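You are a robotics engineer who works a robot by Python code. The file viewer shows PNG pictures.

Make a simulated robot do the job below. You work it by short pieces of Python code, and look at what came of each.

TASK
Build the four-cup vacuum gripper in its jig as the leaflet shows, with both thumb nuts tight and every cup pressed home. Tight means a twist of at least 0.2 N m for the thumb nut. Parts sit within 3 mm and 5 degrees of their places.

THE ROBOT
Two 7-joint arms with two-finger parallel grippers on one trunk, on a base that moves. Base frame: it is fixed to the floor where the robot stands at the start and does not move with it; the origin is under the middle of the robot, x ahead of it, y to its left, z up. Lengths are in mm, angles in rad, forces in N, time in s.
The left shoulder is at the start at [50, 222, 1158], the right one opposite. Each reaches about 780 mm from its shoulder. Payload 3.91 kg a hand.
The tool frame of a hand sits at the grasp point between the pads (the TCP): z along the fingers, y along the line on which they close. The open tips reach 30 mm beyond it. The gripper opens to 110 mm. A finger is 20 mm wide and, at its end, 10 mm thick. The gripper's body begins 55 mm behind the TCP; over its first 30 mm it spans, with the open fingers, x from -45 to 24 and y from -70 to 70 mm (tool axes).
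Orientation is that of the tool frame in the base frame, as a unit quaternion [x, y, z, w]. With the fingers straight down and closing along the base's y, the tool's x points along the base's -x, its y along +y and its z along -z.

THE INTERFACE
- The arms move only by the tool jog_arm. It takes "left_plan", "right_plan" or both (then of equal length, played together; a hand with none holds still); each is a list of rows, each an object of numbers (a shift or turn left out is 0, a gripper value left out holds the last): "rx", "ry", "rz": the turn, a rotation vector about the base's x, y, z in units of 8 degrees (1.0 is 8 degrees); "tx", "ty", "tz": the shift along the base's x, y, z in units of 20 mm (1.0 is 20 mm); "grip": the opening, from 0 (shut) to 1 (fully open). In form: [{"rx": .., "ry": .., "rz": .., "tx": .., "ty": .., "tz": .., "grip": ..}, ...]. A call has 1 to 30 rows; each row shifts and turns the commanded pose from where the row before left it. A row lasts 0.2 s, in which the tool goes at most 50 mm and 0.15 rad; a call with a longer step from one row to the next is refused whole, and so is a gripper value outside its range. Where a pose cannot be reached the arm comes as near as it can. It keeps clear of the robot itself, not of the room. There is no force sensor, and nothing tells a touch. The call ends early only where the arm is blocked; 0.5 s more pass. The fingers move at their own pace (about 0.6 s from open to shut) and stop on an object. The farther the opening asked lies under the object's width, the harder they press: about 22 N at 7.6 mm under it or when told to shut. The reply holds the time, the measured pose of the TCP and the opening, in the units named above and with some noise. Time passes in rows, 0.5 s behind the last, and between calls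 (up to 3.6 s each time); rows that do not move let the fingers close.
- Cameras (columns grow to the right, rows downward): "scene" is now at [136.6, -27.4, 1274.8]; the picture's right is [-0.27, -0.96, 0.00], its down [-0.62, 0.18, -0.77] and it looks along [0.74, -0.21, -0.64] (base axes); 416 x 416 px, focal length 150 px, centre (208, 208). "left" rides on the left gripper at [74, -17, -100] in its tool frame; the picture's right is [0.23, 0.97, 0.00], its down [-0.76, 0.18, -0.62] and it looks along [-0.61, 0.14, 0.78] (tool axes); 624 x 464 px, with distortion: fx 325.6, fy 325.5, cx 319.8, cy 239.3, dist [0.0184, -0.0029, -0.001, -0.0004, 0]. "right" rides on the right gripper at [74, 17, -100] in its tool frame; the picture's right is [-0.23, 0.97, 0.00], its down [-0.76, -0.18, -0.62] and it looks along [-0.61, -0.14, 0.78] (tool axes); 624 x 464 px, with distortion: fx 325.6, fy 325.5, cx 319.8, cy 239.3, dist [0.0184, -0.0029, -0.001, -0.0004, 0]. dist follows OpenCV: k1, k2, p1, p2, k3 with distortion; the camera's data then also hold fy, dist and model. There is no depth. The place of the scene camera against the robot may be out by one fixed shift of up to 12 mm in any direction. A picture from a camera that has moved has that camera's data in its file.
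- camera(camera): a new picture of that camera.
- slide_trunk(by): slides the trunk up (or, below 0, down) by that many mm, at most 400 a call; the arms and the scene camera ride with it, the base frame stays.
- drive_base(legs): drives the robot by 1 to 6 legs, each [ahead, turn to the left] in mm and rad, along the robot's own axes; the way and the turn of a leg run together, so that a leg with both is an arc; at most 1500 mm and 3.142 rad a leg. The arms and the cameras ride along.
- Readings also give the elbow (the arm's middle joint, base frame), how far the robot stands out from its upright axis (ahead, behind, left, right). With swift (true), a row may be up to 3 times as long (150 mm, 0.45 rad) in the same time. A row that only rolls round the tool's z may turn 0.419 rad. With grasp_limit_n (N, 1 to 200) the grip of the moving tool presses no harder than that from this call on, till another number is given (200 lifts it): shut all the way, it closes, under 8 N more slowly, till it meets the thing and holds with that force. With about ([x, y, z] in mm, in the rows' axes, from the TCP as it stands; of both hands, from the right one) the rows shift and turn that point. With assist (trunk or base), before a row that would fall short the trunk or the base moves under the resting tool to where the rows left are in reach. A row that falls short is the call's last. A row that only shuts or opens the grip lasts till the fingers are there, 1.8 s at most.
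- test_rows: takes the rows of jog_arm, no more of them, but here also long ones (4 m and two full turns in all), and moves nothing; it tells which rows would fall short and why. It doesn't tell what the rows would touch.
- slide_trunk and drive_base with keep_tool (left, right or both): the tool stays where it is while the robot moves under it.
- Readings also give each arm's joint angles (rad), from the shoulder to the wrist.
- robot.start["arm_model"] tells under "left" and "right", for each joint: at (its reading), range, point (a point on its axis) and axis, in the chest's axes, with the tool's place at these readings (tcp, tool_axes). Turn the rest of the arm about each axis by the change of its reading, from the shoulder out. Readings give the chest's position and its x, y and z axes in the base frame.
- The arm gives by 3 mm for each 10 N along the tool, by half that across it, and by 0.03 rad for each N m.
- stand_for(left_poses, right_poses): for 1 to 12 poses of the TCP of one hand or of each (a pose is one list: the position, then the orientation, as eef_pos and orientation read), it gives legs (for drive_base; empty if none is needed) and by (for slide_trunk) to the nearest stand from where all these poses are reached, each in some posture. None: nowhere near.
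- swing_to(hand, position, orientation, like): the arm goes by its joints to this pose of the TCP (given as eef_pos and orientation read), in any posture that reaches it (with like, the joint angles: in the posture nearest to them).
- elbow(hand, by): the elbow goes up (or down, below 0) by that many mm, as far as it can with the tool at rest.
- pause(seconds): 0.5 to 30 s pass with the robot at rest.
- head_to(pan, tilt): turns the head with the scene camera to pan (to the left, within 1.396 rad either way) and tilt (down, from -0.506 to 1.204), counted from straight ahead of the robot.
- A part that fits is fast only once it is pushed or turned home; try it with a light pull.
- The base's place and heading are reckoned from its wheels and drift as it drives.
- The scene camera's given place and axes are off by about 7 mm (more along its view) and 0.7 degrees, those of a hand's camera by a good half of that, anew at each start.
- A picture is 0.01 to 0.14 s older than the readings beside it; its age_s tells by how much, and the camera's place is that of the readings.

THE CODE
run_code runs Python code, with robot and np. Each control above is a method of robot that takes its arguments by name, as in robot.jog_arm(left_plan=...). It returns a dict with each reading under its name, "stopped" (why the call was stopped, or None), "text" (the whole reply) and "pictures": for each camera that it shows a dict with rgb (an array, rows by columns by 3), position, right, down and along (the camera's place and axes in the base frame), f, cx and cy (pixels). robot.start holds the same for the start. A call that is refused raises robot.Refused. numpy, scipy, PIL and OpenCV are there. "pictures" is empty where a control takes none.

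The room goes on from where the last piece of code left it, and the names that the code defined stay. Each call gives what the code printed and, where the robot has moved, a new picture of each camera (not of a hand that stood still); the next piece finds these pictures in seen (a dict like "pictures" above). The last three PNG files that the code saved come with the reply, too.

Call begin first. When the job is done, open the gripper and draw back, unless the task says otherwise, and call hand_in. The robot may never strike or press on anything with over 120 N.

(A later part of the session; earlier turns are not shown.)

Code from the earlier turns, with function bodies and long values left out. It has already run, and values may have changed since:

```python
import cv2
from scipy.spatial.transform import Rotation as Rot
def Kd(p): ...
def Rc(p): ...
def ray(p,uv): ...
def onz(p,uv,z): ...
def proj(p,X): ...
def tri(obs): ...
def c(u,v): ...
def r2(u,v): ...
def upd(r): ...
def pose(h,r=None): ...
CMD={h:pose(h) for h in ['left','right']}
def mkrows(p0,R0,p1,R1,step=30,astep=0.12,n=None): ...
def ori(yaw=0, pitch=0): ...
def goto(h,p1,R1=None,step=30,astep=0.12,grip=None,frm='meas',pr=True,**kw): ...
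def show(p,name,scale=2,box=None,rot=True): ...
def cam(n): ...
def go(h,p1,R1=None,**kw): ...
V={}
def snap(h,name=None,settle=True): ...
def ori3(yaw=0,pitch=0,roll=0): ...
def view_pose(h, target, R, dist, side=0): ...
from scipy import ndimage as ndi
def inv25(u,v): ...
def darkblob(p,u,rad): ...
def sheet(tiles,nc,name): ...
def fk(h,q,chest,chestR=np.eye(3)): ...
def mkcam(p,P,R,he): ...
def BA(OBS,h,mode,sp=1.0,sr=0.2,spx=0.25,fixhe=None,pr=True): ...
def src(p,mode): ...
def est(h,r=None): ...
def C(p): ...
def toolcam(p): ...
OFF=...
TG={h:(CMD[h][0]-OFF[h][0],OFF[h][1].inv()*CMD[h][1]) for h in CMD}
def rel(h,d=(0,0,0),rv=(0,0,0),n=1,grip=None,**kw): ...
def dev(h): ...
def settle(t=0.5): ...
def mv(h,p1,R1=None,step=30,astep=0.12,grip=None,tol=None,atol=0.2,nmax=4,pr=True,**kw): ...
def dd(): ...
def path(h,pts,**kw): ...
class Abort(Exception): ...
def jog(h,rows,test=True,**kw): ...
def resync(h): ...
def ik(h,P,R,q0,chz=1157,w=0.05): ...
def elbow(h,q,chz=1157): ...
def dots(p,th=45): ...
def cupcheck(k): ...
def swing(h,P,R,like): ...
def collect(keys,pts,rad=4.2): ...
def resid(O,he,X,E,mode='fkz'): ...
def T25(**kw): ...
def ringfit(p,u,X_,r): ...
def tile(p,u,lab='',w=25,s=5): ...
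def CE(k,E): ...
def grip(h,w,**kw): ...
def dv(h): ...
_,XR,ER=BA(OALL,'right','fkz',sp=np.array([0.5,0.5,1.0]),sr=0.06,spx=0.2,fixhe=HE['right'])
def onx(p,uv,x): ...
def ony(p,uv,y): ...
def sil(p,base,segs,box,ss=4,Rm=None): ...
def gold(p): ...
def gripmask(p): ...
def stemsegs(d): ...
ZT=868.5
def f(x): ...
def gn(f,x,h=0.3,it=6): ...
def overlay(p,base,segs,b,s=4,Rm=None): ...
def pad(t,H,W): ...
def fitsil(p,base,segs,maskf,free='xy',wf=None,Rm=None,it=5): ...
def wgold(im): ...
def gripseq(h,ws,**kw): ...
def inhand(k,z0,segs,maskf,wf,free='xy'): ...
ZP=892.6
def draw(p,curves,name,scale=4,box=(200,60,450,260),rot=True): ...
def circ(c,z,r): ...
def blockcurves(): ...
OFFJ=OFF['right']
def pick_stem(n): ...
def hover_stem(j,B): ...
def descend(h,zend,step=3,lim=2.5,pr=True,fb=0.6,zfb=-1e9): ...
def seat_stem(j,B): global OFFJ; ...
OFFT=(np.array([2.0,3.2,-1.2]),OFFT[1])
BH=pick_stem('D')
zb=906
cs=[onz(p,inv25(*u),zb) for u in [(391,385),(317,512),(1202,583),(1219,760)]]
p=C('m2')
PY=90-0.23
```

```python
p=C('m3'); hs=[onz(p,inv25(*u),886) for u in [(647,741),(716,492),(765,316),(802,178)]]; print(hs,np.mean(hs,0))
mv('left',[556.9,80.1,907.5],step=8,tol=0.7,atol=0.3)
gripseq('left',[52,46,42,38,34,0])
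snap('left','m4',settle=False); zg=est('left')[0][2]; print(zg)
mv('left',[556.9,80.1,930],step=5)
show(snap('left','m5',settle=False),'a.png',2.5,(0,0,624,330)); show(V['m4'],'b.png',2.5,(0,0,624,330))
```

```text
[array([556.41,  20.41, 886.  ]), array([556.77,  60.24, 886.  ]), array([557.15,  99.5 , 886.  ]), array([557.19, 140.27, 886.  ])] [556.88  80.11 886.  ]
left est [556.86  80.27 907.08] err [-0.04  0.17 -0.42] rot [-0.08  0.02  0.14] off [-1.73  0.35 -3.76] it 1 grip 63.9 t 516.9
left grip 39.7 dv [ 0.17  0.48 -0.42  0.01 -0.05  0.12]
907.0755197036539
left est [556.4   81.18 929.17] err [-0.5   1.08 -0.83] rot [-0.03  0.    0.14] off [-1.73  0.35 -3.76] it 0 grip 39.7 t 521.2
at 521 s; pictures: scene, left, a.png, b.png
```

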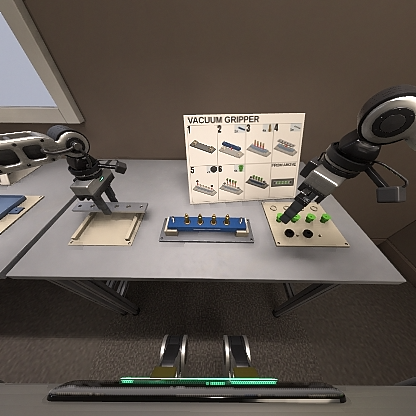

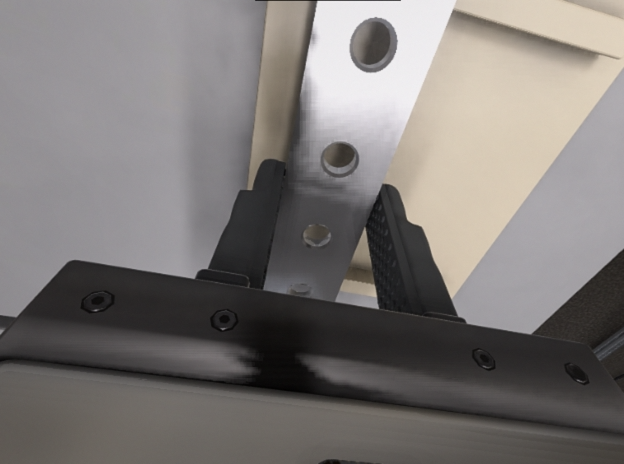

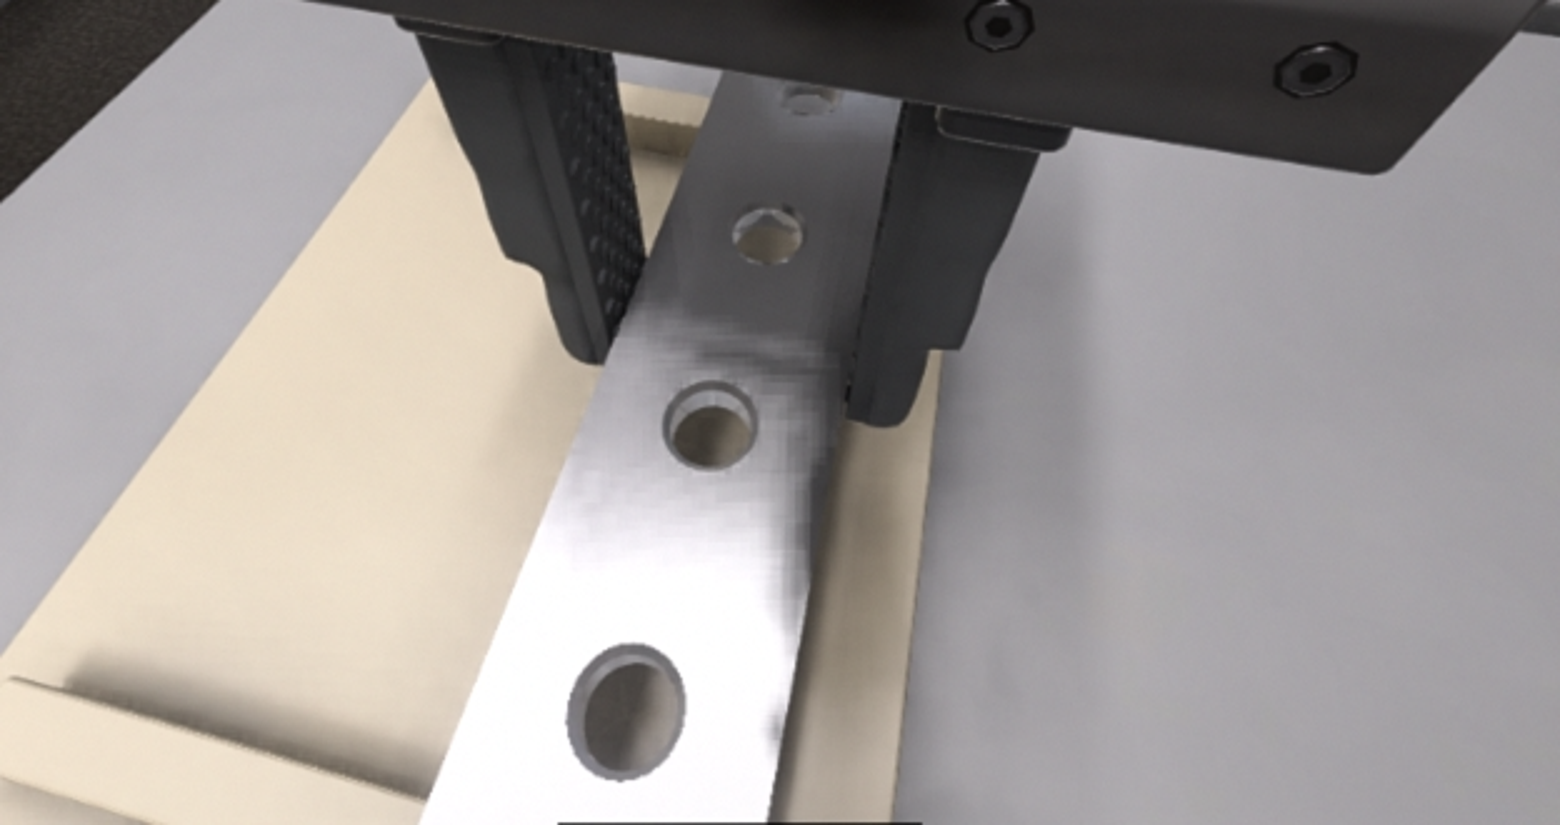

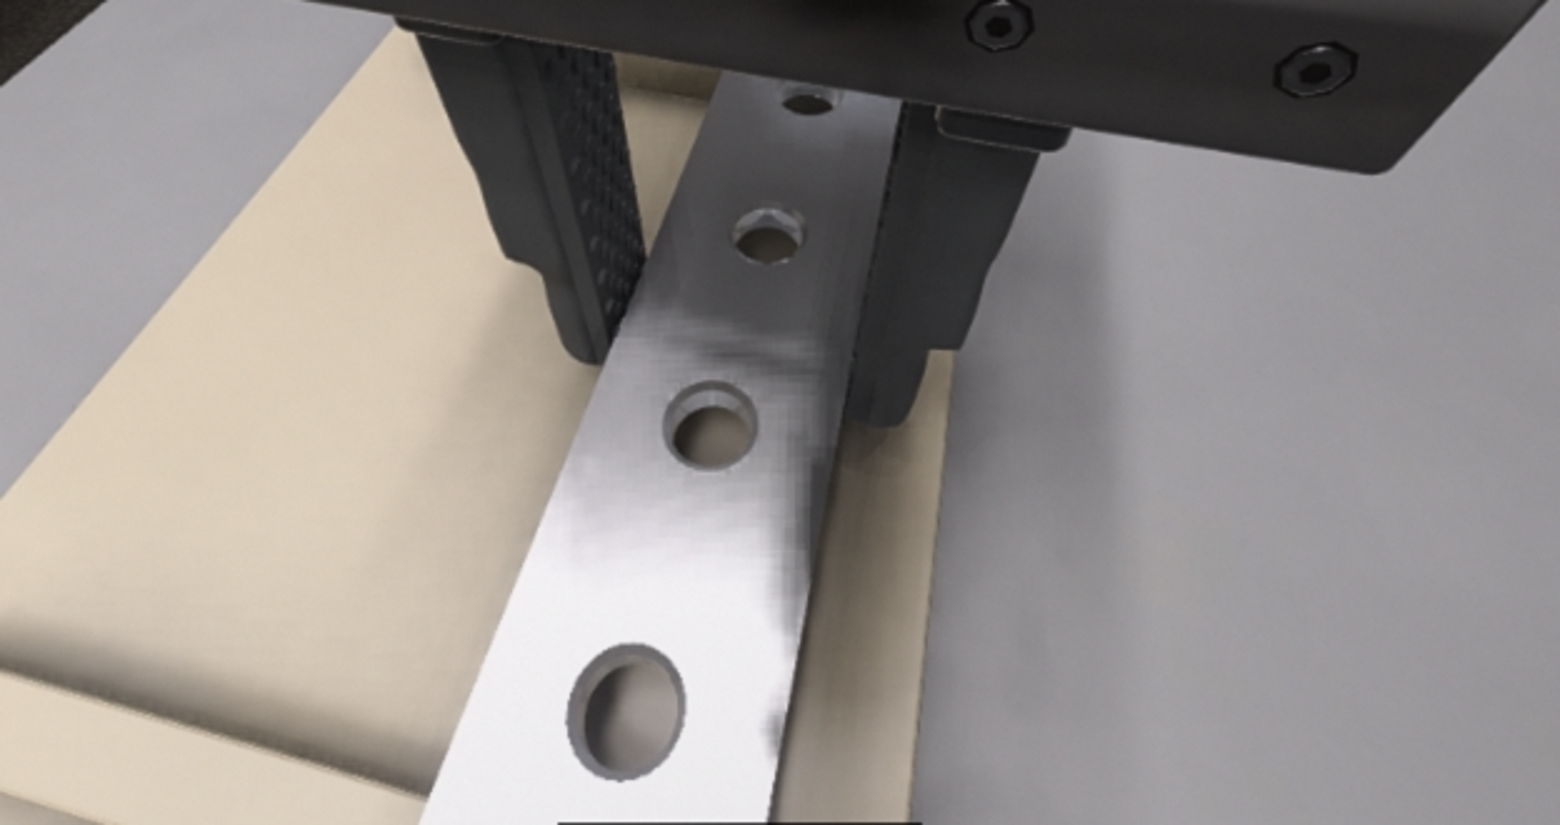

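```python
p=toolcam(V['m5']); print([onz(p,inv25(*u),21.1) for u in [(626,712),(711,425),(769,235)]])
mv('left',[556.9,80.1,1000],step=12)
OFF['left']=(np.array([-0.3,-0.3,-2.6]),OFF['left'][1])
PY=90-0.42
mv('left',[495.3,-240,1000],ori(PY,0),step=20)
mv('left',[495.3,-240,977],step=8,tol=0.6,atol=0.2)
mv('right',[465,-440,985],ori(65,25))
show(snap('right','n0',settle=False),'a.png',4,(250,100,520,300))
show(snap('left','m6',settle=False),'b.png',2.5,(0,0,624,330))
```

```text
[array([60.15,  0.47, 21.1 ]), array([19.99,  0.23, 21.1 ]), array([-19.29,  -0.3 ,  21.1 ])]
left est [556.01  80.39 999.5 ] err [-0.89  0.29 -0.5 ] rot [-0.01  0.04  0.19] off [-1.73  0.35 -3.76] it 0 grip 39.7 t 523.2
left est [ 494.39 -241.54  999.36] err [-0.91 -1.54 -0.64] rot [-0.14 -0.04  0.02] off [-0.3 -0.3 -2.6] it 0 grip 39.7 t 527.7
left est [ 495.6  -240.06  976.68] err [ 0.3  -0.06 -0.32] rot [-0.18  0.01  0.14] off [-0.18  0.77 -2.81] it 3 grip 39.7 t 533.2
right est [ 464.73 -440.02  985.09] err [-0.27 -0.02  0.09] rot [-0.17  0.13  0.3 ] off [0.84 3.45 0.53] it 0 grip 110.1 t 535.1
at 535 s; pictures: scene, right, left, a.png, b.png
```

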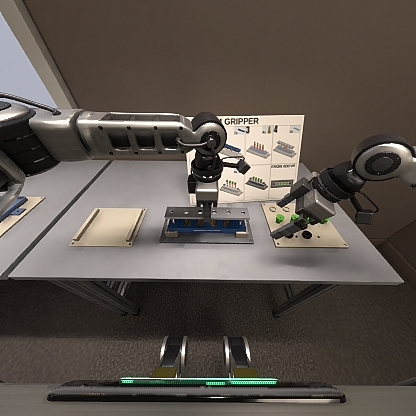

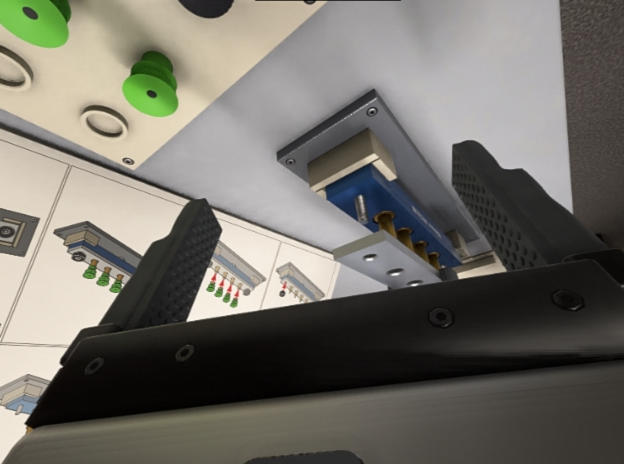

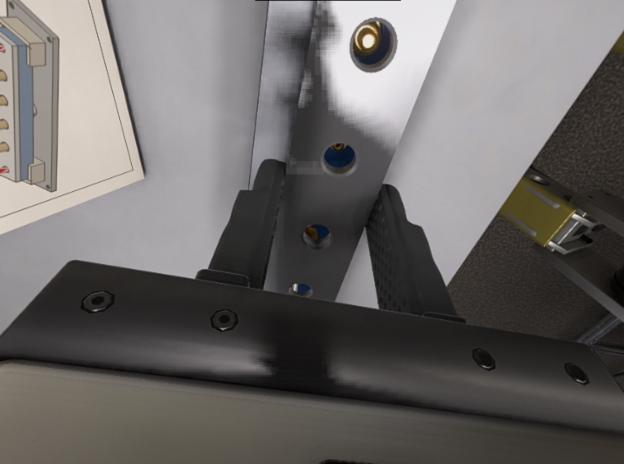

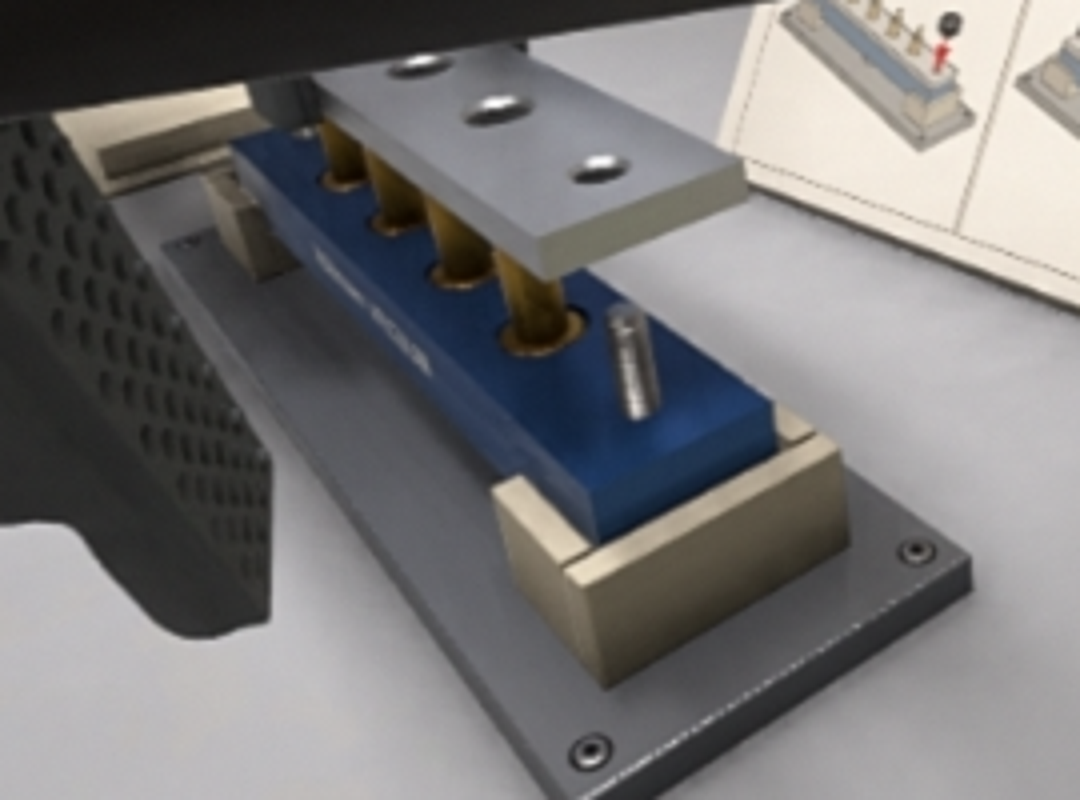

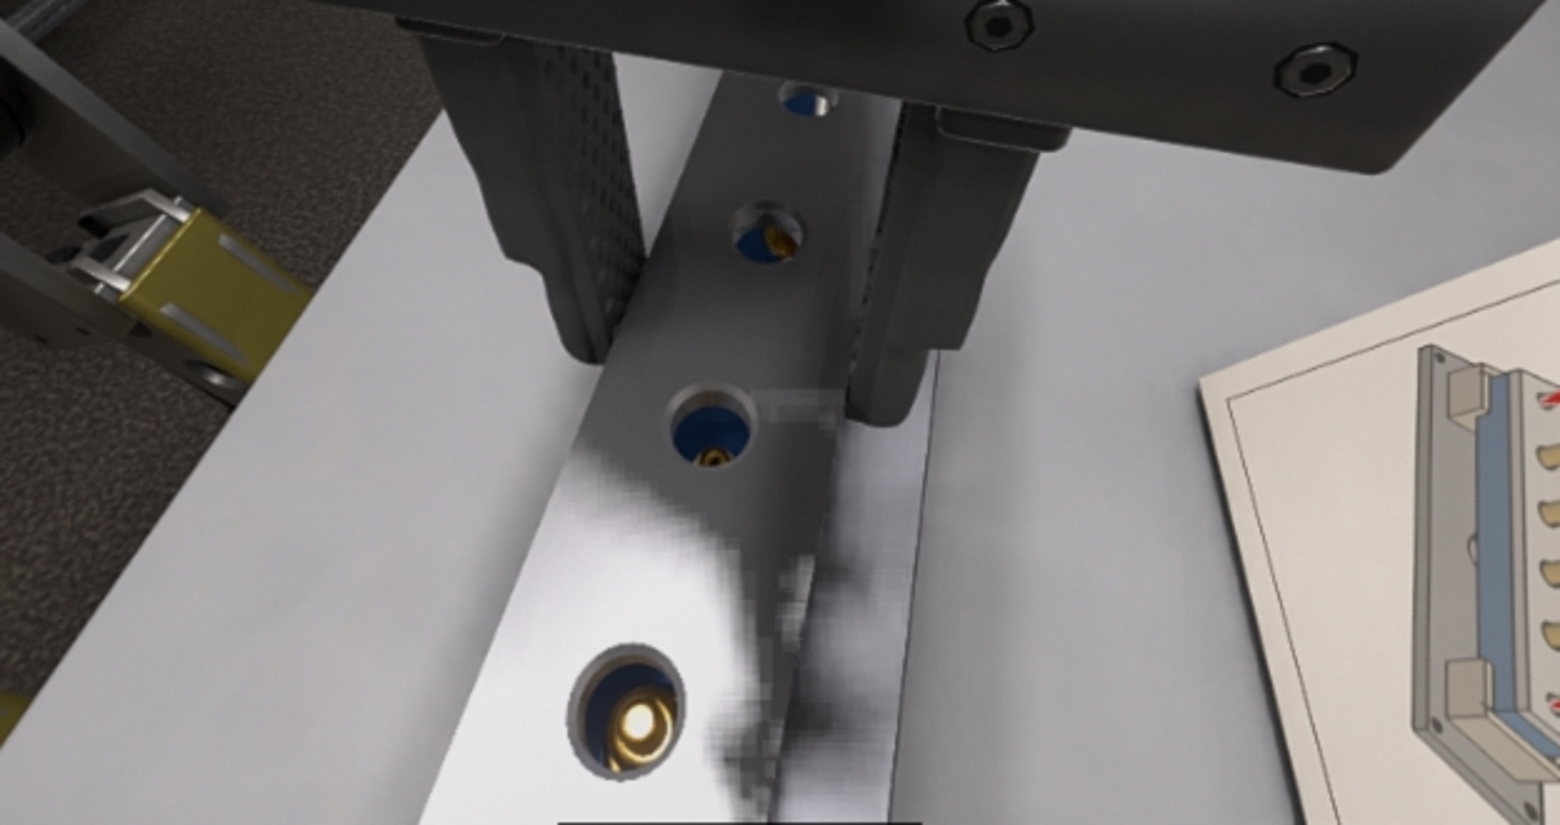

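```python
p=toolcam(V['m6']); print([onz(p,inv25(*u),est('left')[0][2]-940.5) for u in [(638,719),(714,461)]])
descend('left',964.5,step=3.2)
show(snap('left','m7',settle=False),'b.png',4,(230,0,470,310))
show(snap('right','n1',settle=False),'a.png',4,(250,100,520,300))
```

```text
[array([59.03,  0.91, 36.15]), array([19.73,  0.33, 36.15])]
z 973.8 [-0.03  0.2  -0.18 -0.19  0.03 -0.03]
z 970.6 [-0.19  0.16  0.65 -0.22  0.09 -0.03]
z 967.4 [-0.25  0.47 -0.22 -0.16  0.12  0.08]
z 964.5 [ 0.65  0.32  0.38 -0.16 -0.04  0.01]
at 539 s; pictures: scene, left, b.png, a.png
```

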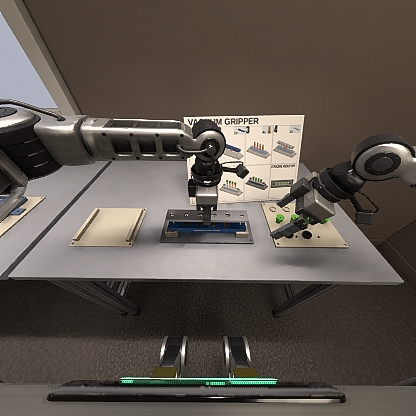

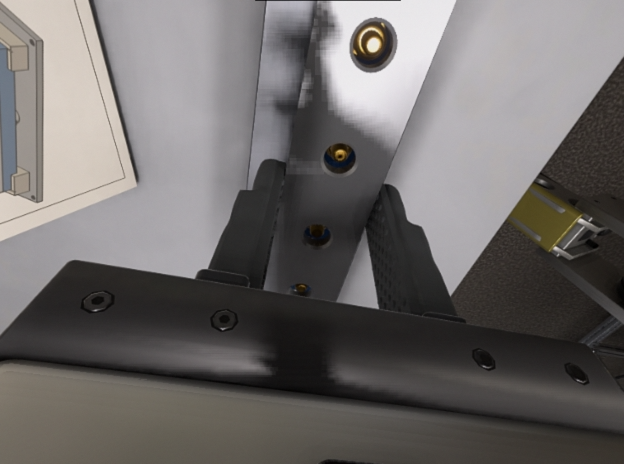

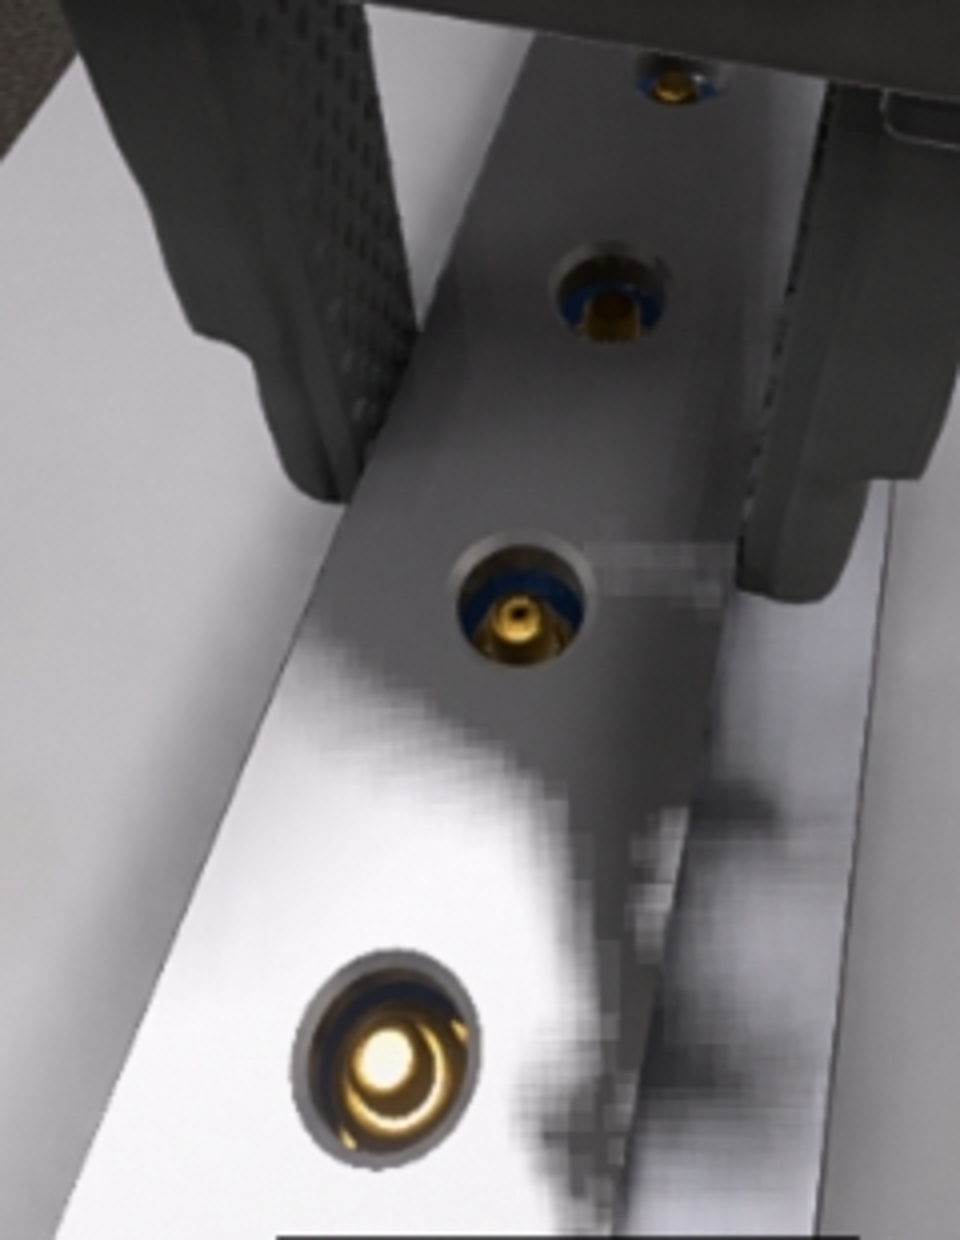

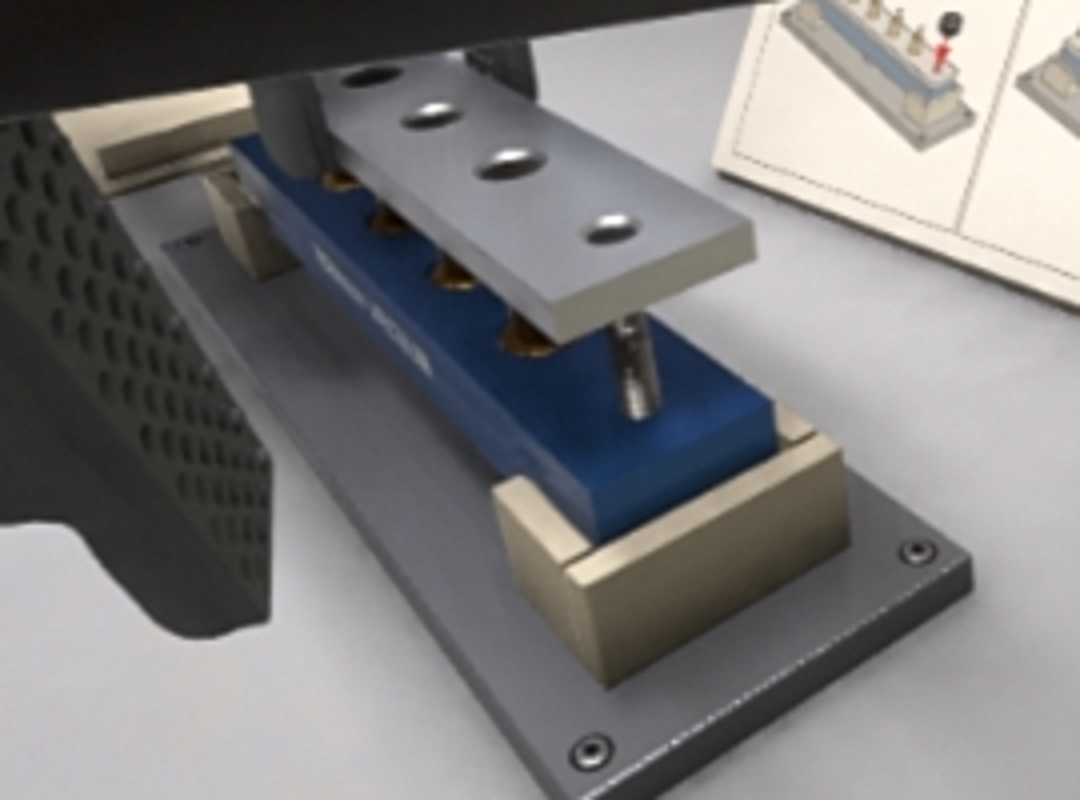

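```python
ok=descend('left',950,step=2.4,lim=1.8,fb=0.4)
show(snap('left','m8',settle=False),'b.png',4,(230,0,470,310))
show(snap('right','n2',settle=False),'a.png',4,(250,100,520,300))
```

```text
z 962.1 [ 0.38 -0.29  0.06 -0.19  0.07  0.01]
z 959.7 [ 0.44  0.15 -0.22 -0.09  0.05 -0.01]
z 957.3 [ 0.89  0.2   0.49 -0.11 -0.01  0.04]
z 954.9 [-0.9  -0.09 -0.25 -0.12  0.08 -0.04]
z 952.5 [-0.2   0.07 -0.14 -0.14  0.03  0.07]
z 950.1 [-0.34  0.12 -0.47 -0.15  0.04  0.04]
z 950.0 [-0.34  0.12 -0.37 -0.15  0.04  0.04]
at 546 s; pictures: scene, left, b.png, a.png
```

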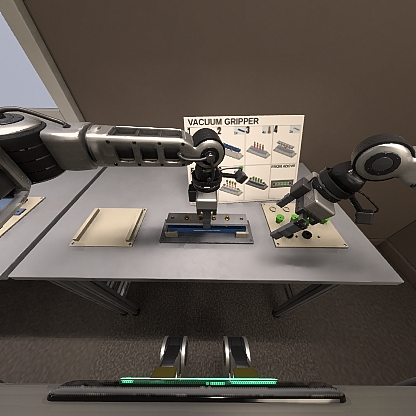

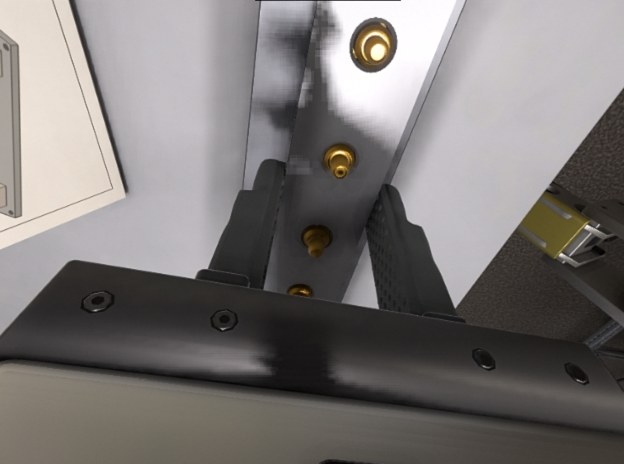

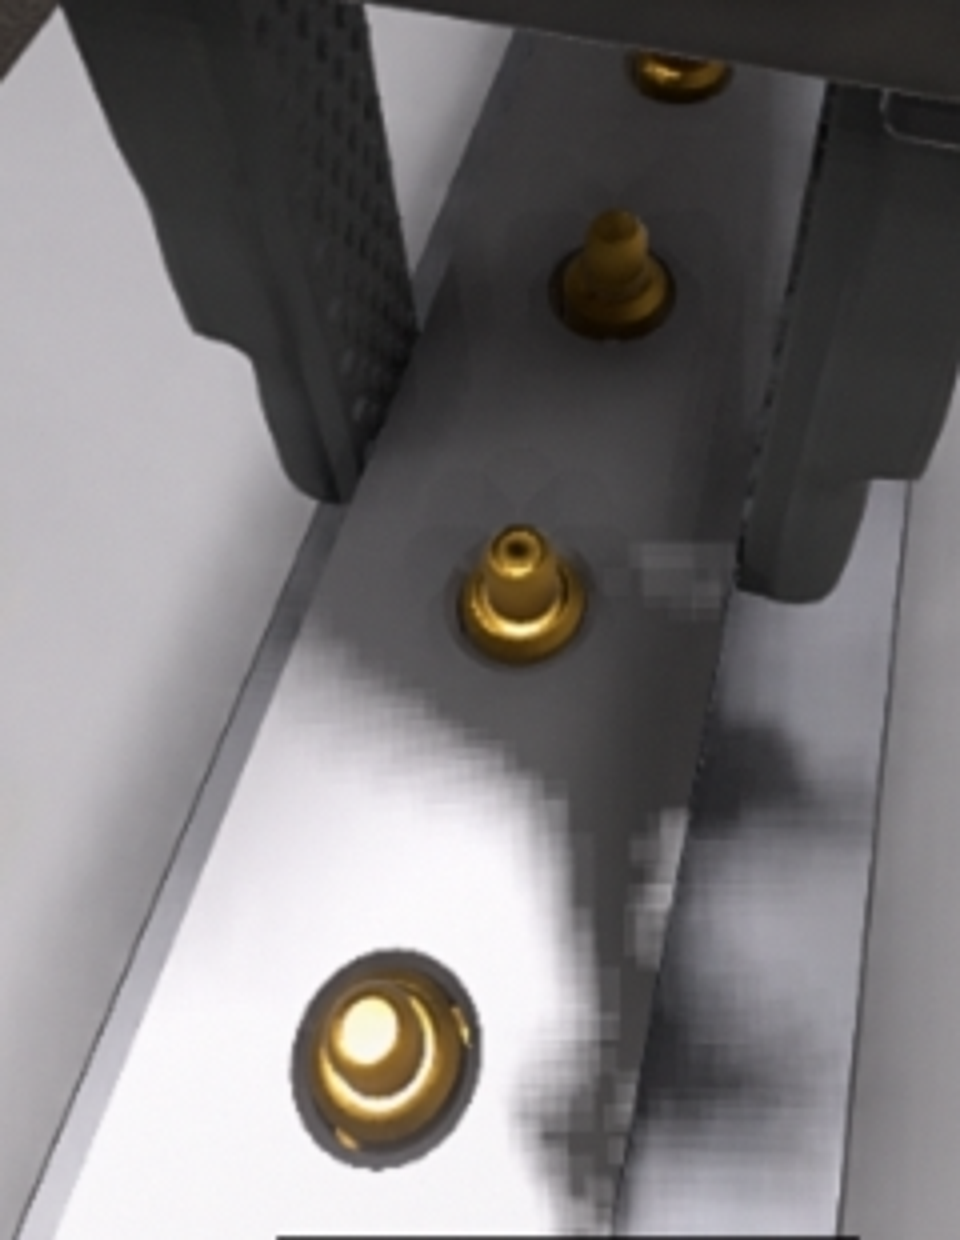

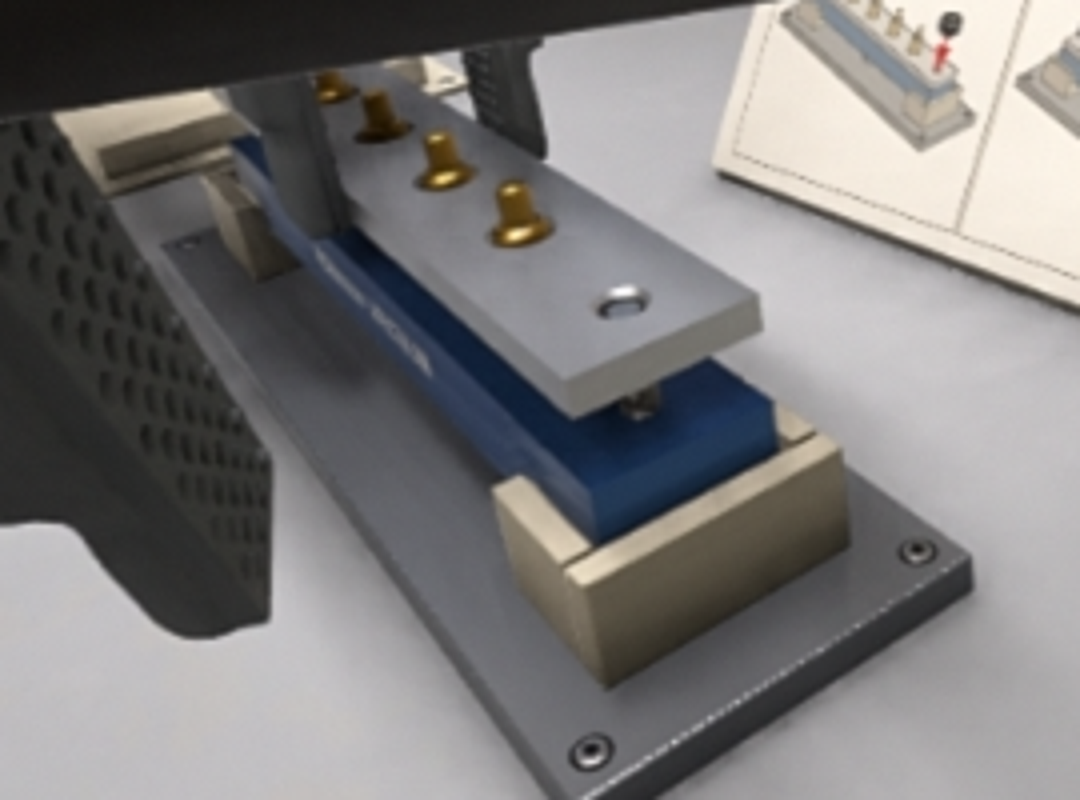

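```python
ok=descend('left',932,step=2.6,lim=2.0,fb=0.3)
z=est('left')[0][2]; print(z); assert z<937.5
show(snap('right','n3',settle=False),'a.png',4,(250,100,520,300))
rel('left',(0,0,1.5),n=1); gripseq('left',[42,50,60])
mv('left',[495.3,-240,1010],step=12)
show(snap('right','n4',settle=False),'b.png',4,(250,100,520,300))
mv('left',[480,60,1050],ori(60,0))
```

```text
z 947.4 [-0.13  0.64 -0.44 -0.07  0.12  0.15]
z 944.8 [ 0.32 -0.5   0.16 -0.07 -0.06  0.06]
z 942.2 [-0.22 -0.54  0.33 -0.1   0.06 -0.07]
z 939.6 [ 0.44 -0.52  0.57 -0.16 -0.01  0.13]
z 937.0 [ 0.42 -0.59  0.14 -0.22 -0.06  0.09]
z 934.4 [ 0.48 -0.55  1.71 -0.15 -0.    0.03]
contact at [ 495.78 -240.55  936.11]
936.1058247553453
left grip 59.9 dv [-0.05  0.24  0.21 -0.16  0.02 -0.03]
left est [ 494.42 -239.73 1010.25] err [-0.88  0.27  0.25] rot [-0.12  0.11  0.03] off [-0.32  0.95 -2.81] it 0 grip 59.9 t 556.7
left est [ 481.95   60.66 1050.7 ] err [1.95 0.66 0.7 ] rot [-0.07  0.04  0.08] off [-0.32  0.95 -2.81] it 0 grip 59.9 t 559.9
at 560 s; pictures: scene, left, a.png, b.png
```

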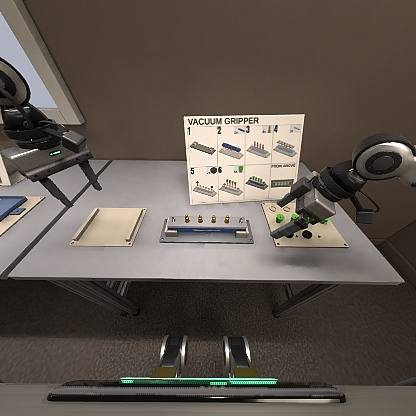

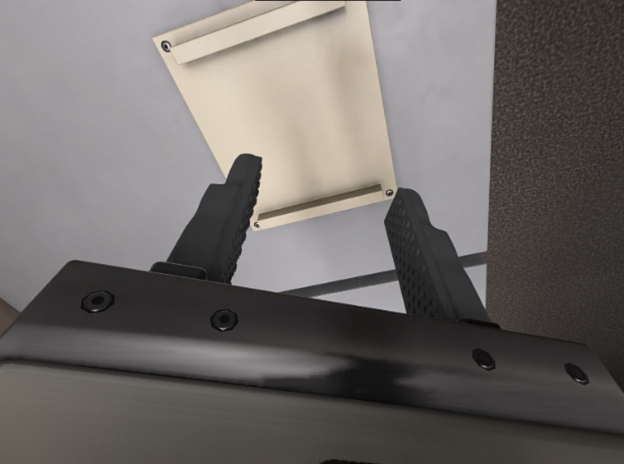

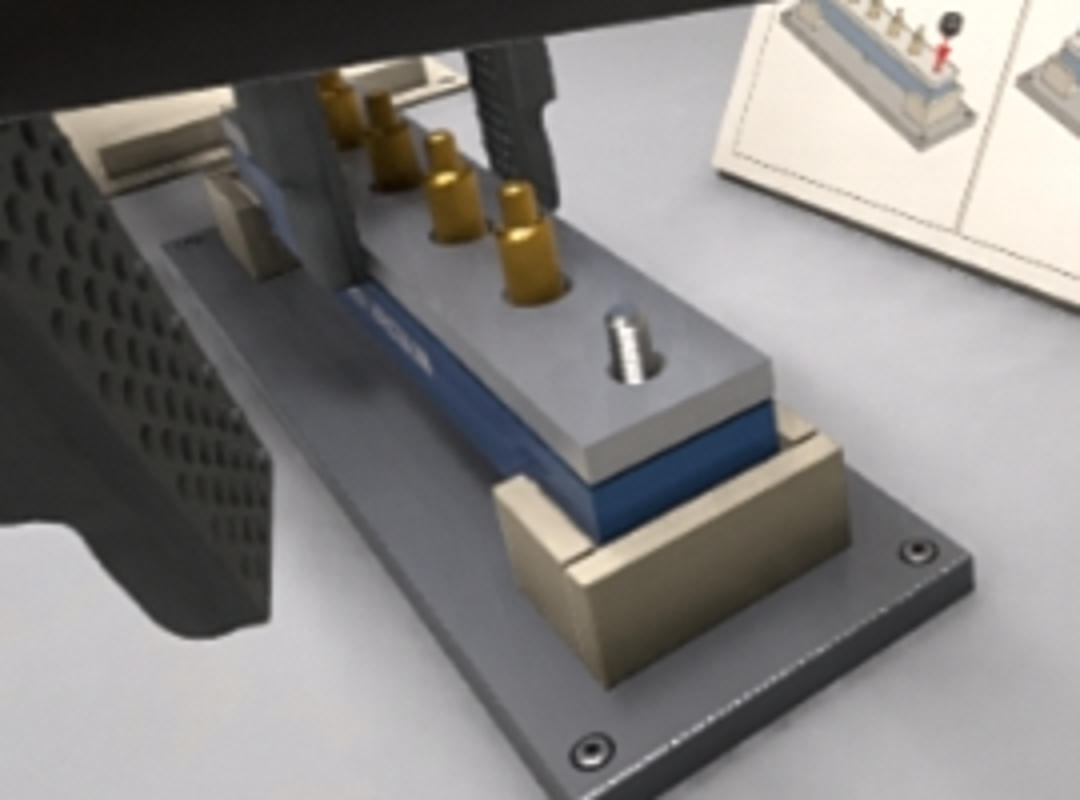

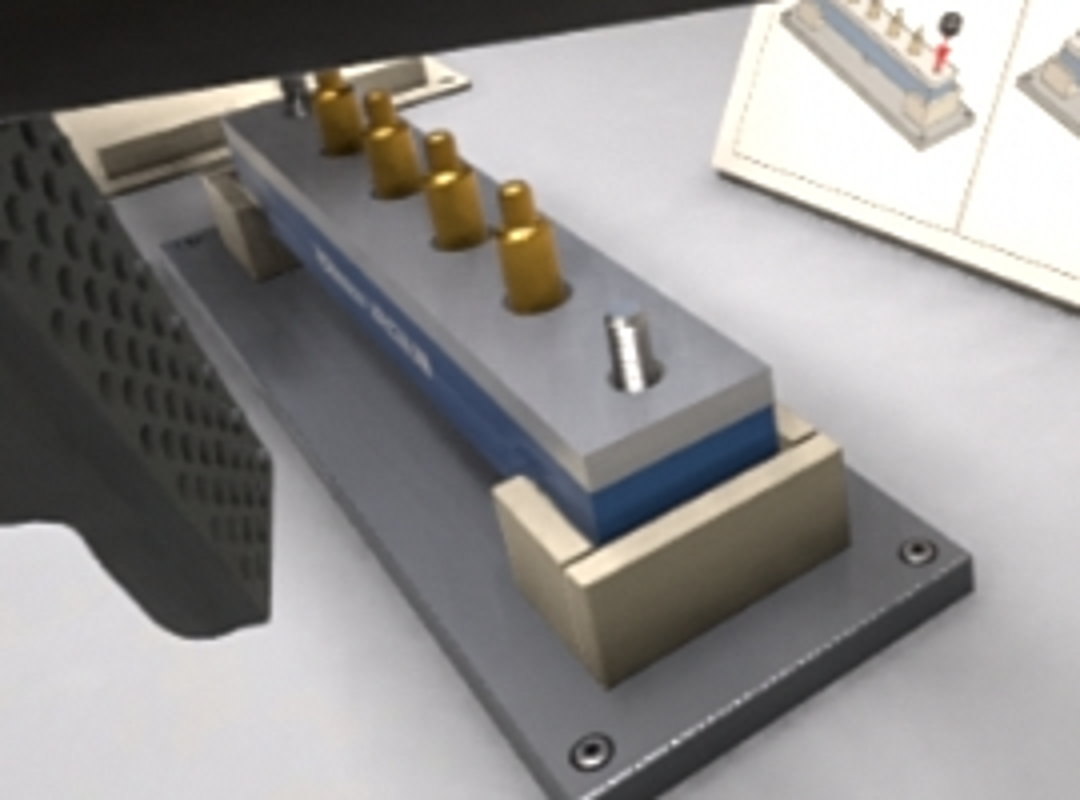

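```python
def dark(p):
    im=p['rgb'].astype(np.float32); 
    warm=(im[...,0]-im[...,2])/(im[...,0]+25)
    m=np.clip((0.11-warm)/0.1,0,1)*(im[...,1]<im[...,0]+12)
    return m
def nutsegs(d): return [(0,d[0],d[1],d[0]),(d[1],d[2],d[3],d[2])]
g={'N1':T25(t1=(605,667),t3=(543,765))[0],'N2':T25(t1=(807,617),t2=(866,771),t3=(872,678))[0]}; print(g)
ks=['d0','d3','d4','d5','d6','d8','d9','d10','d11','j4','j1','r0']
CM={k:CE(k,ER) for k in ks}
def dk(p):
    im=p['rgb'].astype(np.float32); m=((im[...,0]-im[...,2])<6)&(im.max(2)<150)&(im[...,1]<im[...,0]+12)
    return cv2.GaussianBlur(ndi.binary_fill_holes(m).astype(np.float32),(0,0),0.7)
GM={k:dk(V[k]) for k in ks}
items=[]
for j,n in enumerate(g):
    for k in ks:
        u=proj(CM[k],np.vstack([circ(g[n],ZT,18),circ(g[n],ZT+19,18)])); b=np.r_[u.min(0),u.max(0)].astype(int)
        if b[0]<-8 or b[1]<-15 or b[2]>630: continue
        b=np.clip(b,[0,2,0,0],[624,464,624,464]); items.append((j,k,tuple(b),1))
def f(x):
    return np.concatenate([((sil(CM[k],np.r_[x[4+2*j:6+2*j],ZT],nutsegs(x[:4]),b)-GM[k][b[1]:b[3],b[0]:b[2]])*w).ravel() for j,k,b,w in items])
xn=gn(f,np.r_[8,5,14,15,np.ravel([g[n][:2]+[-0.6,-1.3] for n in g])],it=7); print(xn[:4],xn[4:].reshape(-1,2))
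sheet([pad(overlay(CM[k],np.r_[xn[4+2*j:6+2*j],ZT],nutsegs(xn[:4]),b,s=3),300,300) for j,k,b,w in items],6,'a.png')
mv('right',[470,-480,1000],ori(0,20))
mv('right',[440,-520,930],ori(0,38)); show(snap('right','u0',settle=False),'b.png',2.5,(0,0,624,330))
```

```text
{'N1': array([ 477.33, -494.21,  881.15]), 'N2': array([ 475.61, -551.34,  882.91])}
[ 6.89  9.78 12.32 15.58] [[ 475.96 -495.93]
 [ 474.7  -552.5 ]]
right est [ 469.79 -479.95  999.15] err [-0.21  0.05 -0.85] rot [0.03 0.31 0.27] off [0.84 3.45 0.53] it 0 grip 110.1 t 562.8
Traceback (most recent call last):
  File "code63", line 26, in <module>
    mv('right',[440,-520,930],ori(0,38)); show(snap('right','u0',settle=False),'b.png',2.5,(0,0,624,330))
    ~~^^^^^^^^^^^^^^^^^^^^^^^^^^^^^^^^^^
  File "code18", line 16, in mv
    r=do(step,grip); i=0
  File "code18", line 13, in do
    r=jog(h,rows,**kw); CMD[h]=(pc,Rc_)
  File "code24", line 11, in jog
    raise Abort('not moved: '+t)
Abort: not moved: right hand would fall short: row 3 (row 3: joint 4 at its end (1 is at the shoulder); short by 10.0 mm and 0.035 rad; the last pose is in reach with the trunk moved by 50.0 mm; with assist the robot looks for a place from which the rows are in reach)
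at 563 s; pictures: scene, right, a.png
```

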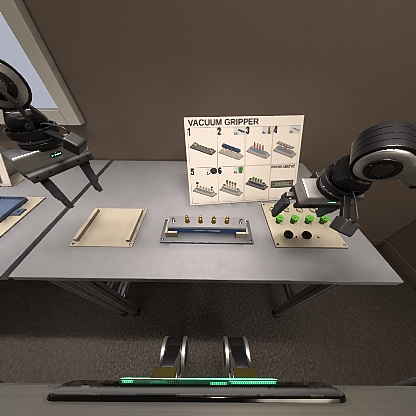

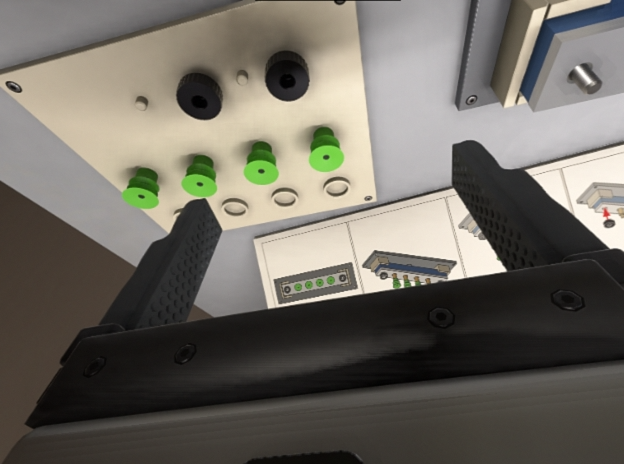

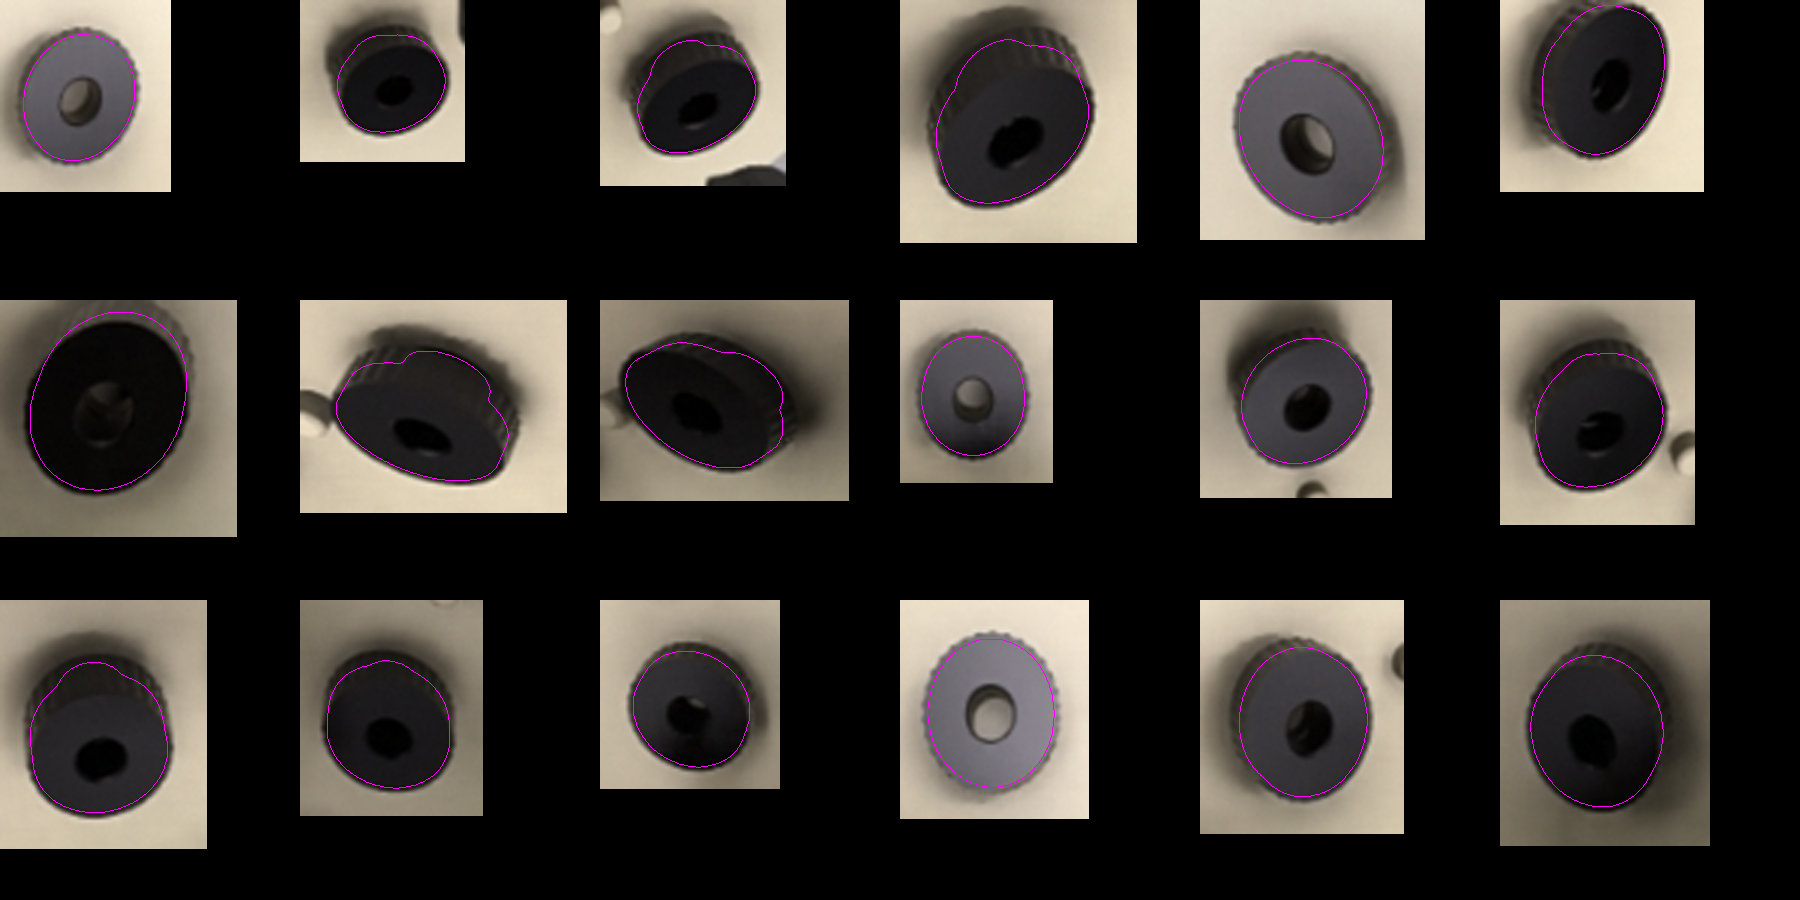

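```python
def mv(h,p1,R1=None,step=30,astep=0.12,grip=None,tol=None,atol=0.35,nmax=5,pr=True,**kw):
    if R1 is None: R1=TG[h][1]
    p1=np.array(p1,float)
    def do(step,grip):
        pc=p1+OFF[h][0]; Rc_=OFF[h][1]*R1
        rows=mkrows(*CMD[h],pc,Rc_,step,astep)
        if grip is not None:
            for w in rows: w['grip']=grip/110
        r=jog(h,rows,**kw); CMD[h]=(pc,Rc_); TG[h]=(p1,R1)
        return settle()
    r=do(step,grip); i=0
    if tol:
        for i in range(nmax):
            P,R=est(h); e=P-p1; er=(R*R1.inv()).as_rotvec(degrees=True)
            if np.abs(e[:2]).max()<tol and abs(e[2])<1.0 and np.abs(er).max()<atol: break
            if np.abs(e).max()>6: raise Abort('large error %s'%e)
            OFF[h]=(OFF[h][0]-0.7*e,Rot.from_rotvec(-0.6*er*(np.abs(er)>0.15),degrees=True)*OFF[h][1]); r=do(step,None)
    P,R=est(h)
    if np.abs(P-p1).max()>8: raise Abort('far from target %s'%(P-p1))
    if pr: print(h,'est',P,'err',P-p1,'rot',(R*R1.inv()).as_rotvec(degrees=True),'off',OFF[h][0],'it',i,'grip',r[h+'_grip_width'],'t',r['t'])
    return r
NUT={'N1':np.array([475.9,-495.9]),'N2':np.array([474.7,-552.5])}; NH=15.5
def nutcurves(c,zb,Rm=None): return [(circ(c,zb+NH,13),(255,255,0)),(circ(c,zb+NH,4.5),(255,0,0)),(circ(c,zb+6,13),(0,255,255))]
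def bright(p,g=0.55):
    q=dict(p); q['rgb']=(255*(p['rgb']/255.)**g).astype(np.uint8); return q
mv('right',[*NUT['N1'],980],ori(45,0),grip=40)
mv('right',[*NUT['N1'],935],ori(90,0),tol=0.7)
p=C(snap('right','u1',settle=False)); draw(bright(p),nutcurves(NUT['N1'],ZT),'a.png',scale=6,box=(220,70,430,220)); print(p['q'])
```

```text
right est [ 474.41 -495.69  979.37] err [-1.49  0.21 -0.63] rot [-0.16  0.53  0.16] off [0.84 3.45 0.53] it 0 grip 39.5 t 565.4
right est [ 476.41 -496.01  934.7 ] err [ 0.51 -0.11 -0.3 ] rot [ 0.03  0.13 -0.08] off [ 2.48  3.43 -1.19] it 2 grip 39.5 t 569.8
[1.475, 1.086, -1.604, 2.012, 1.482, -1.484, -0.639]
at 570 s; pictures: scene, right, a.png
```

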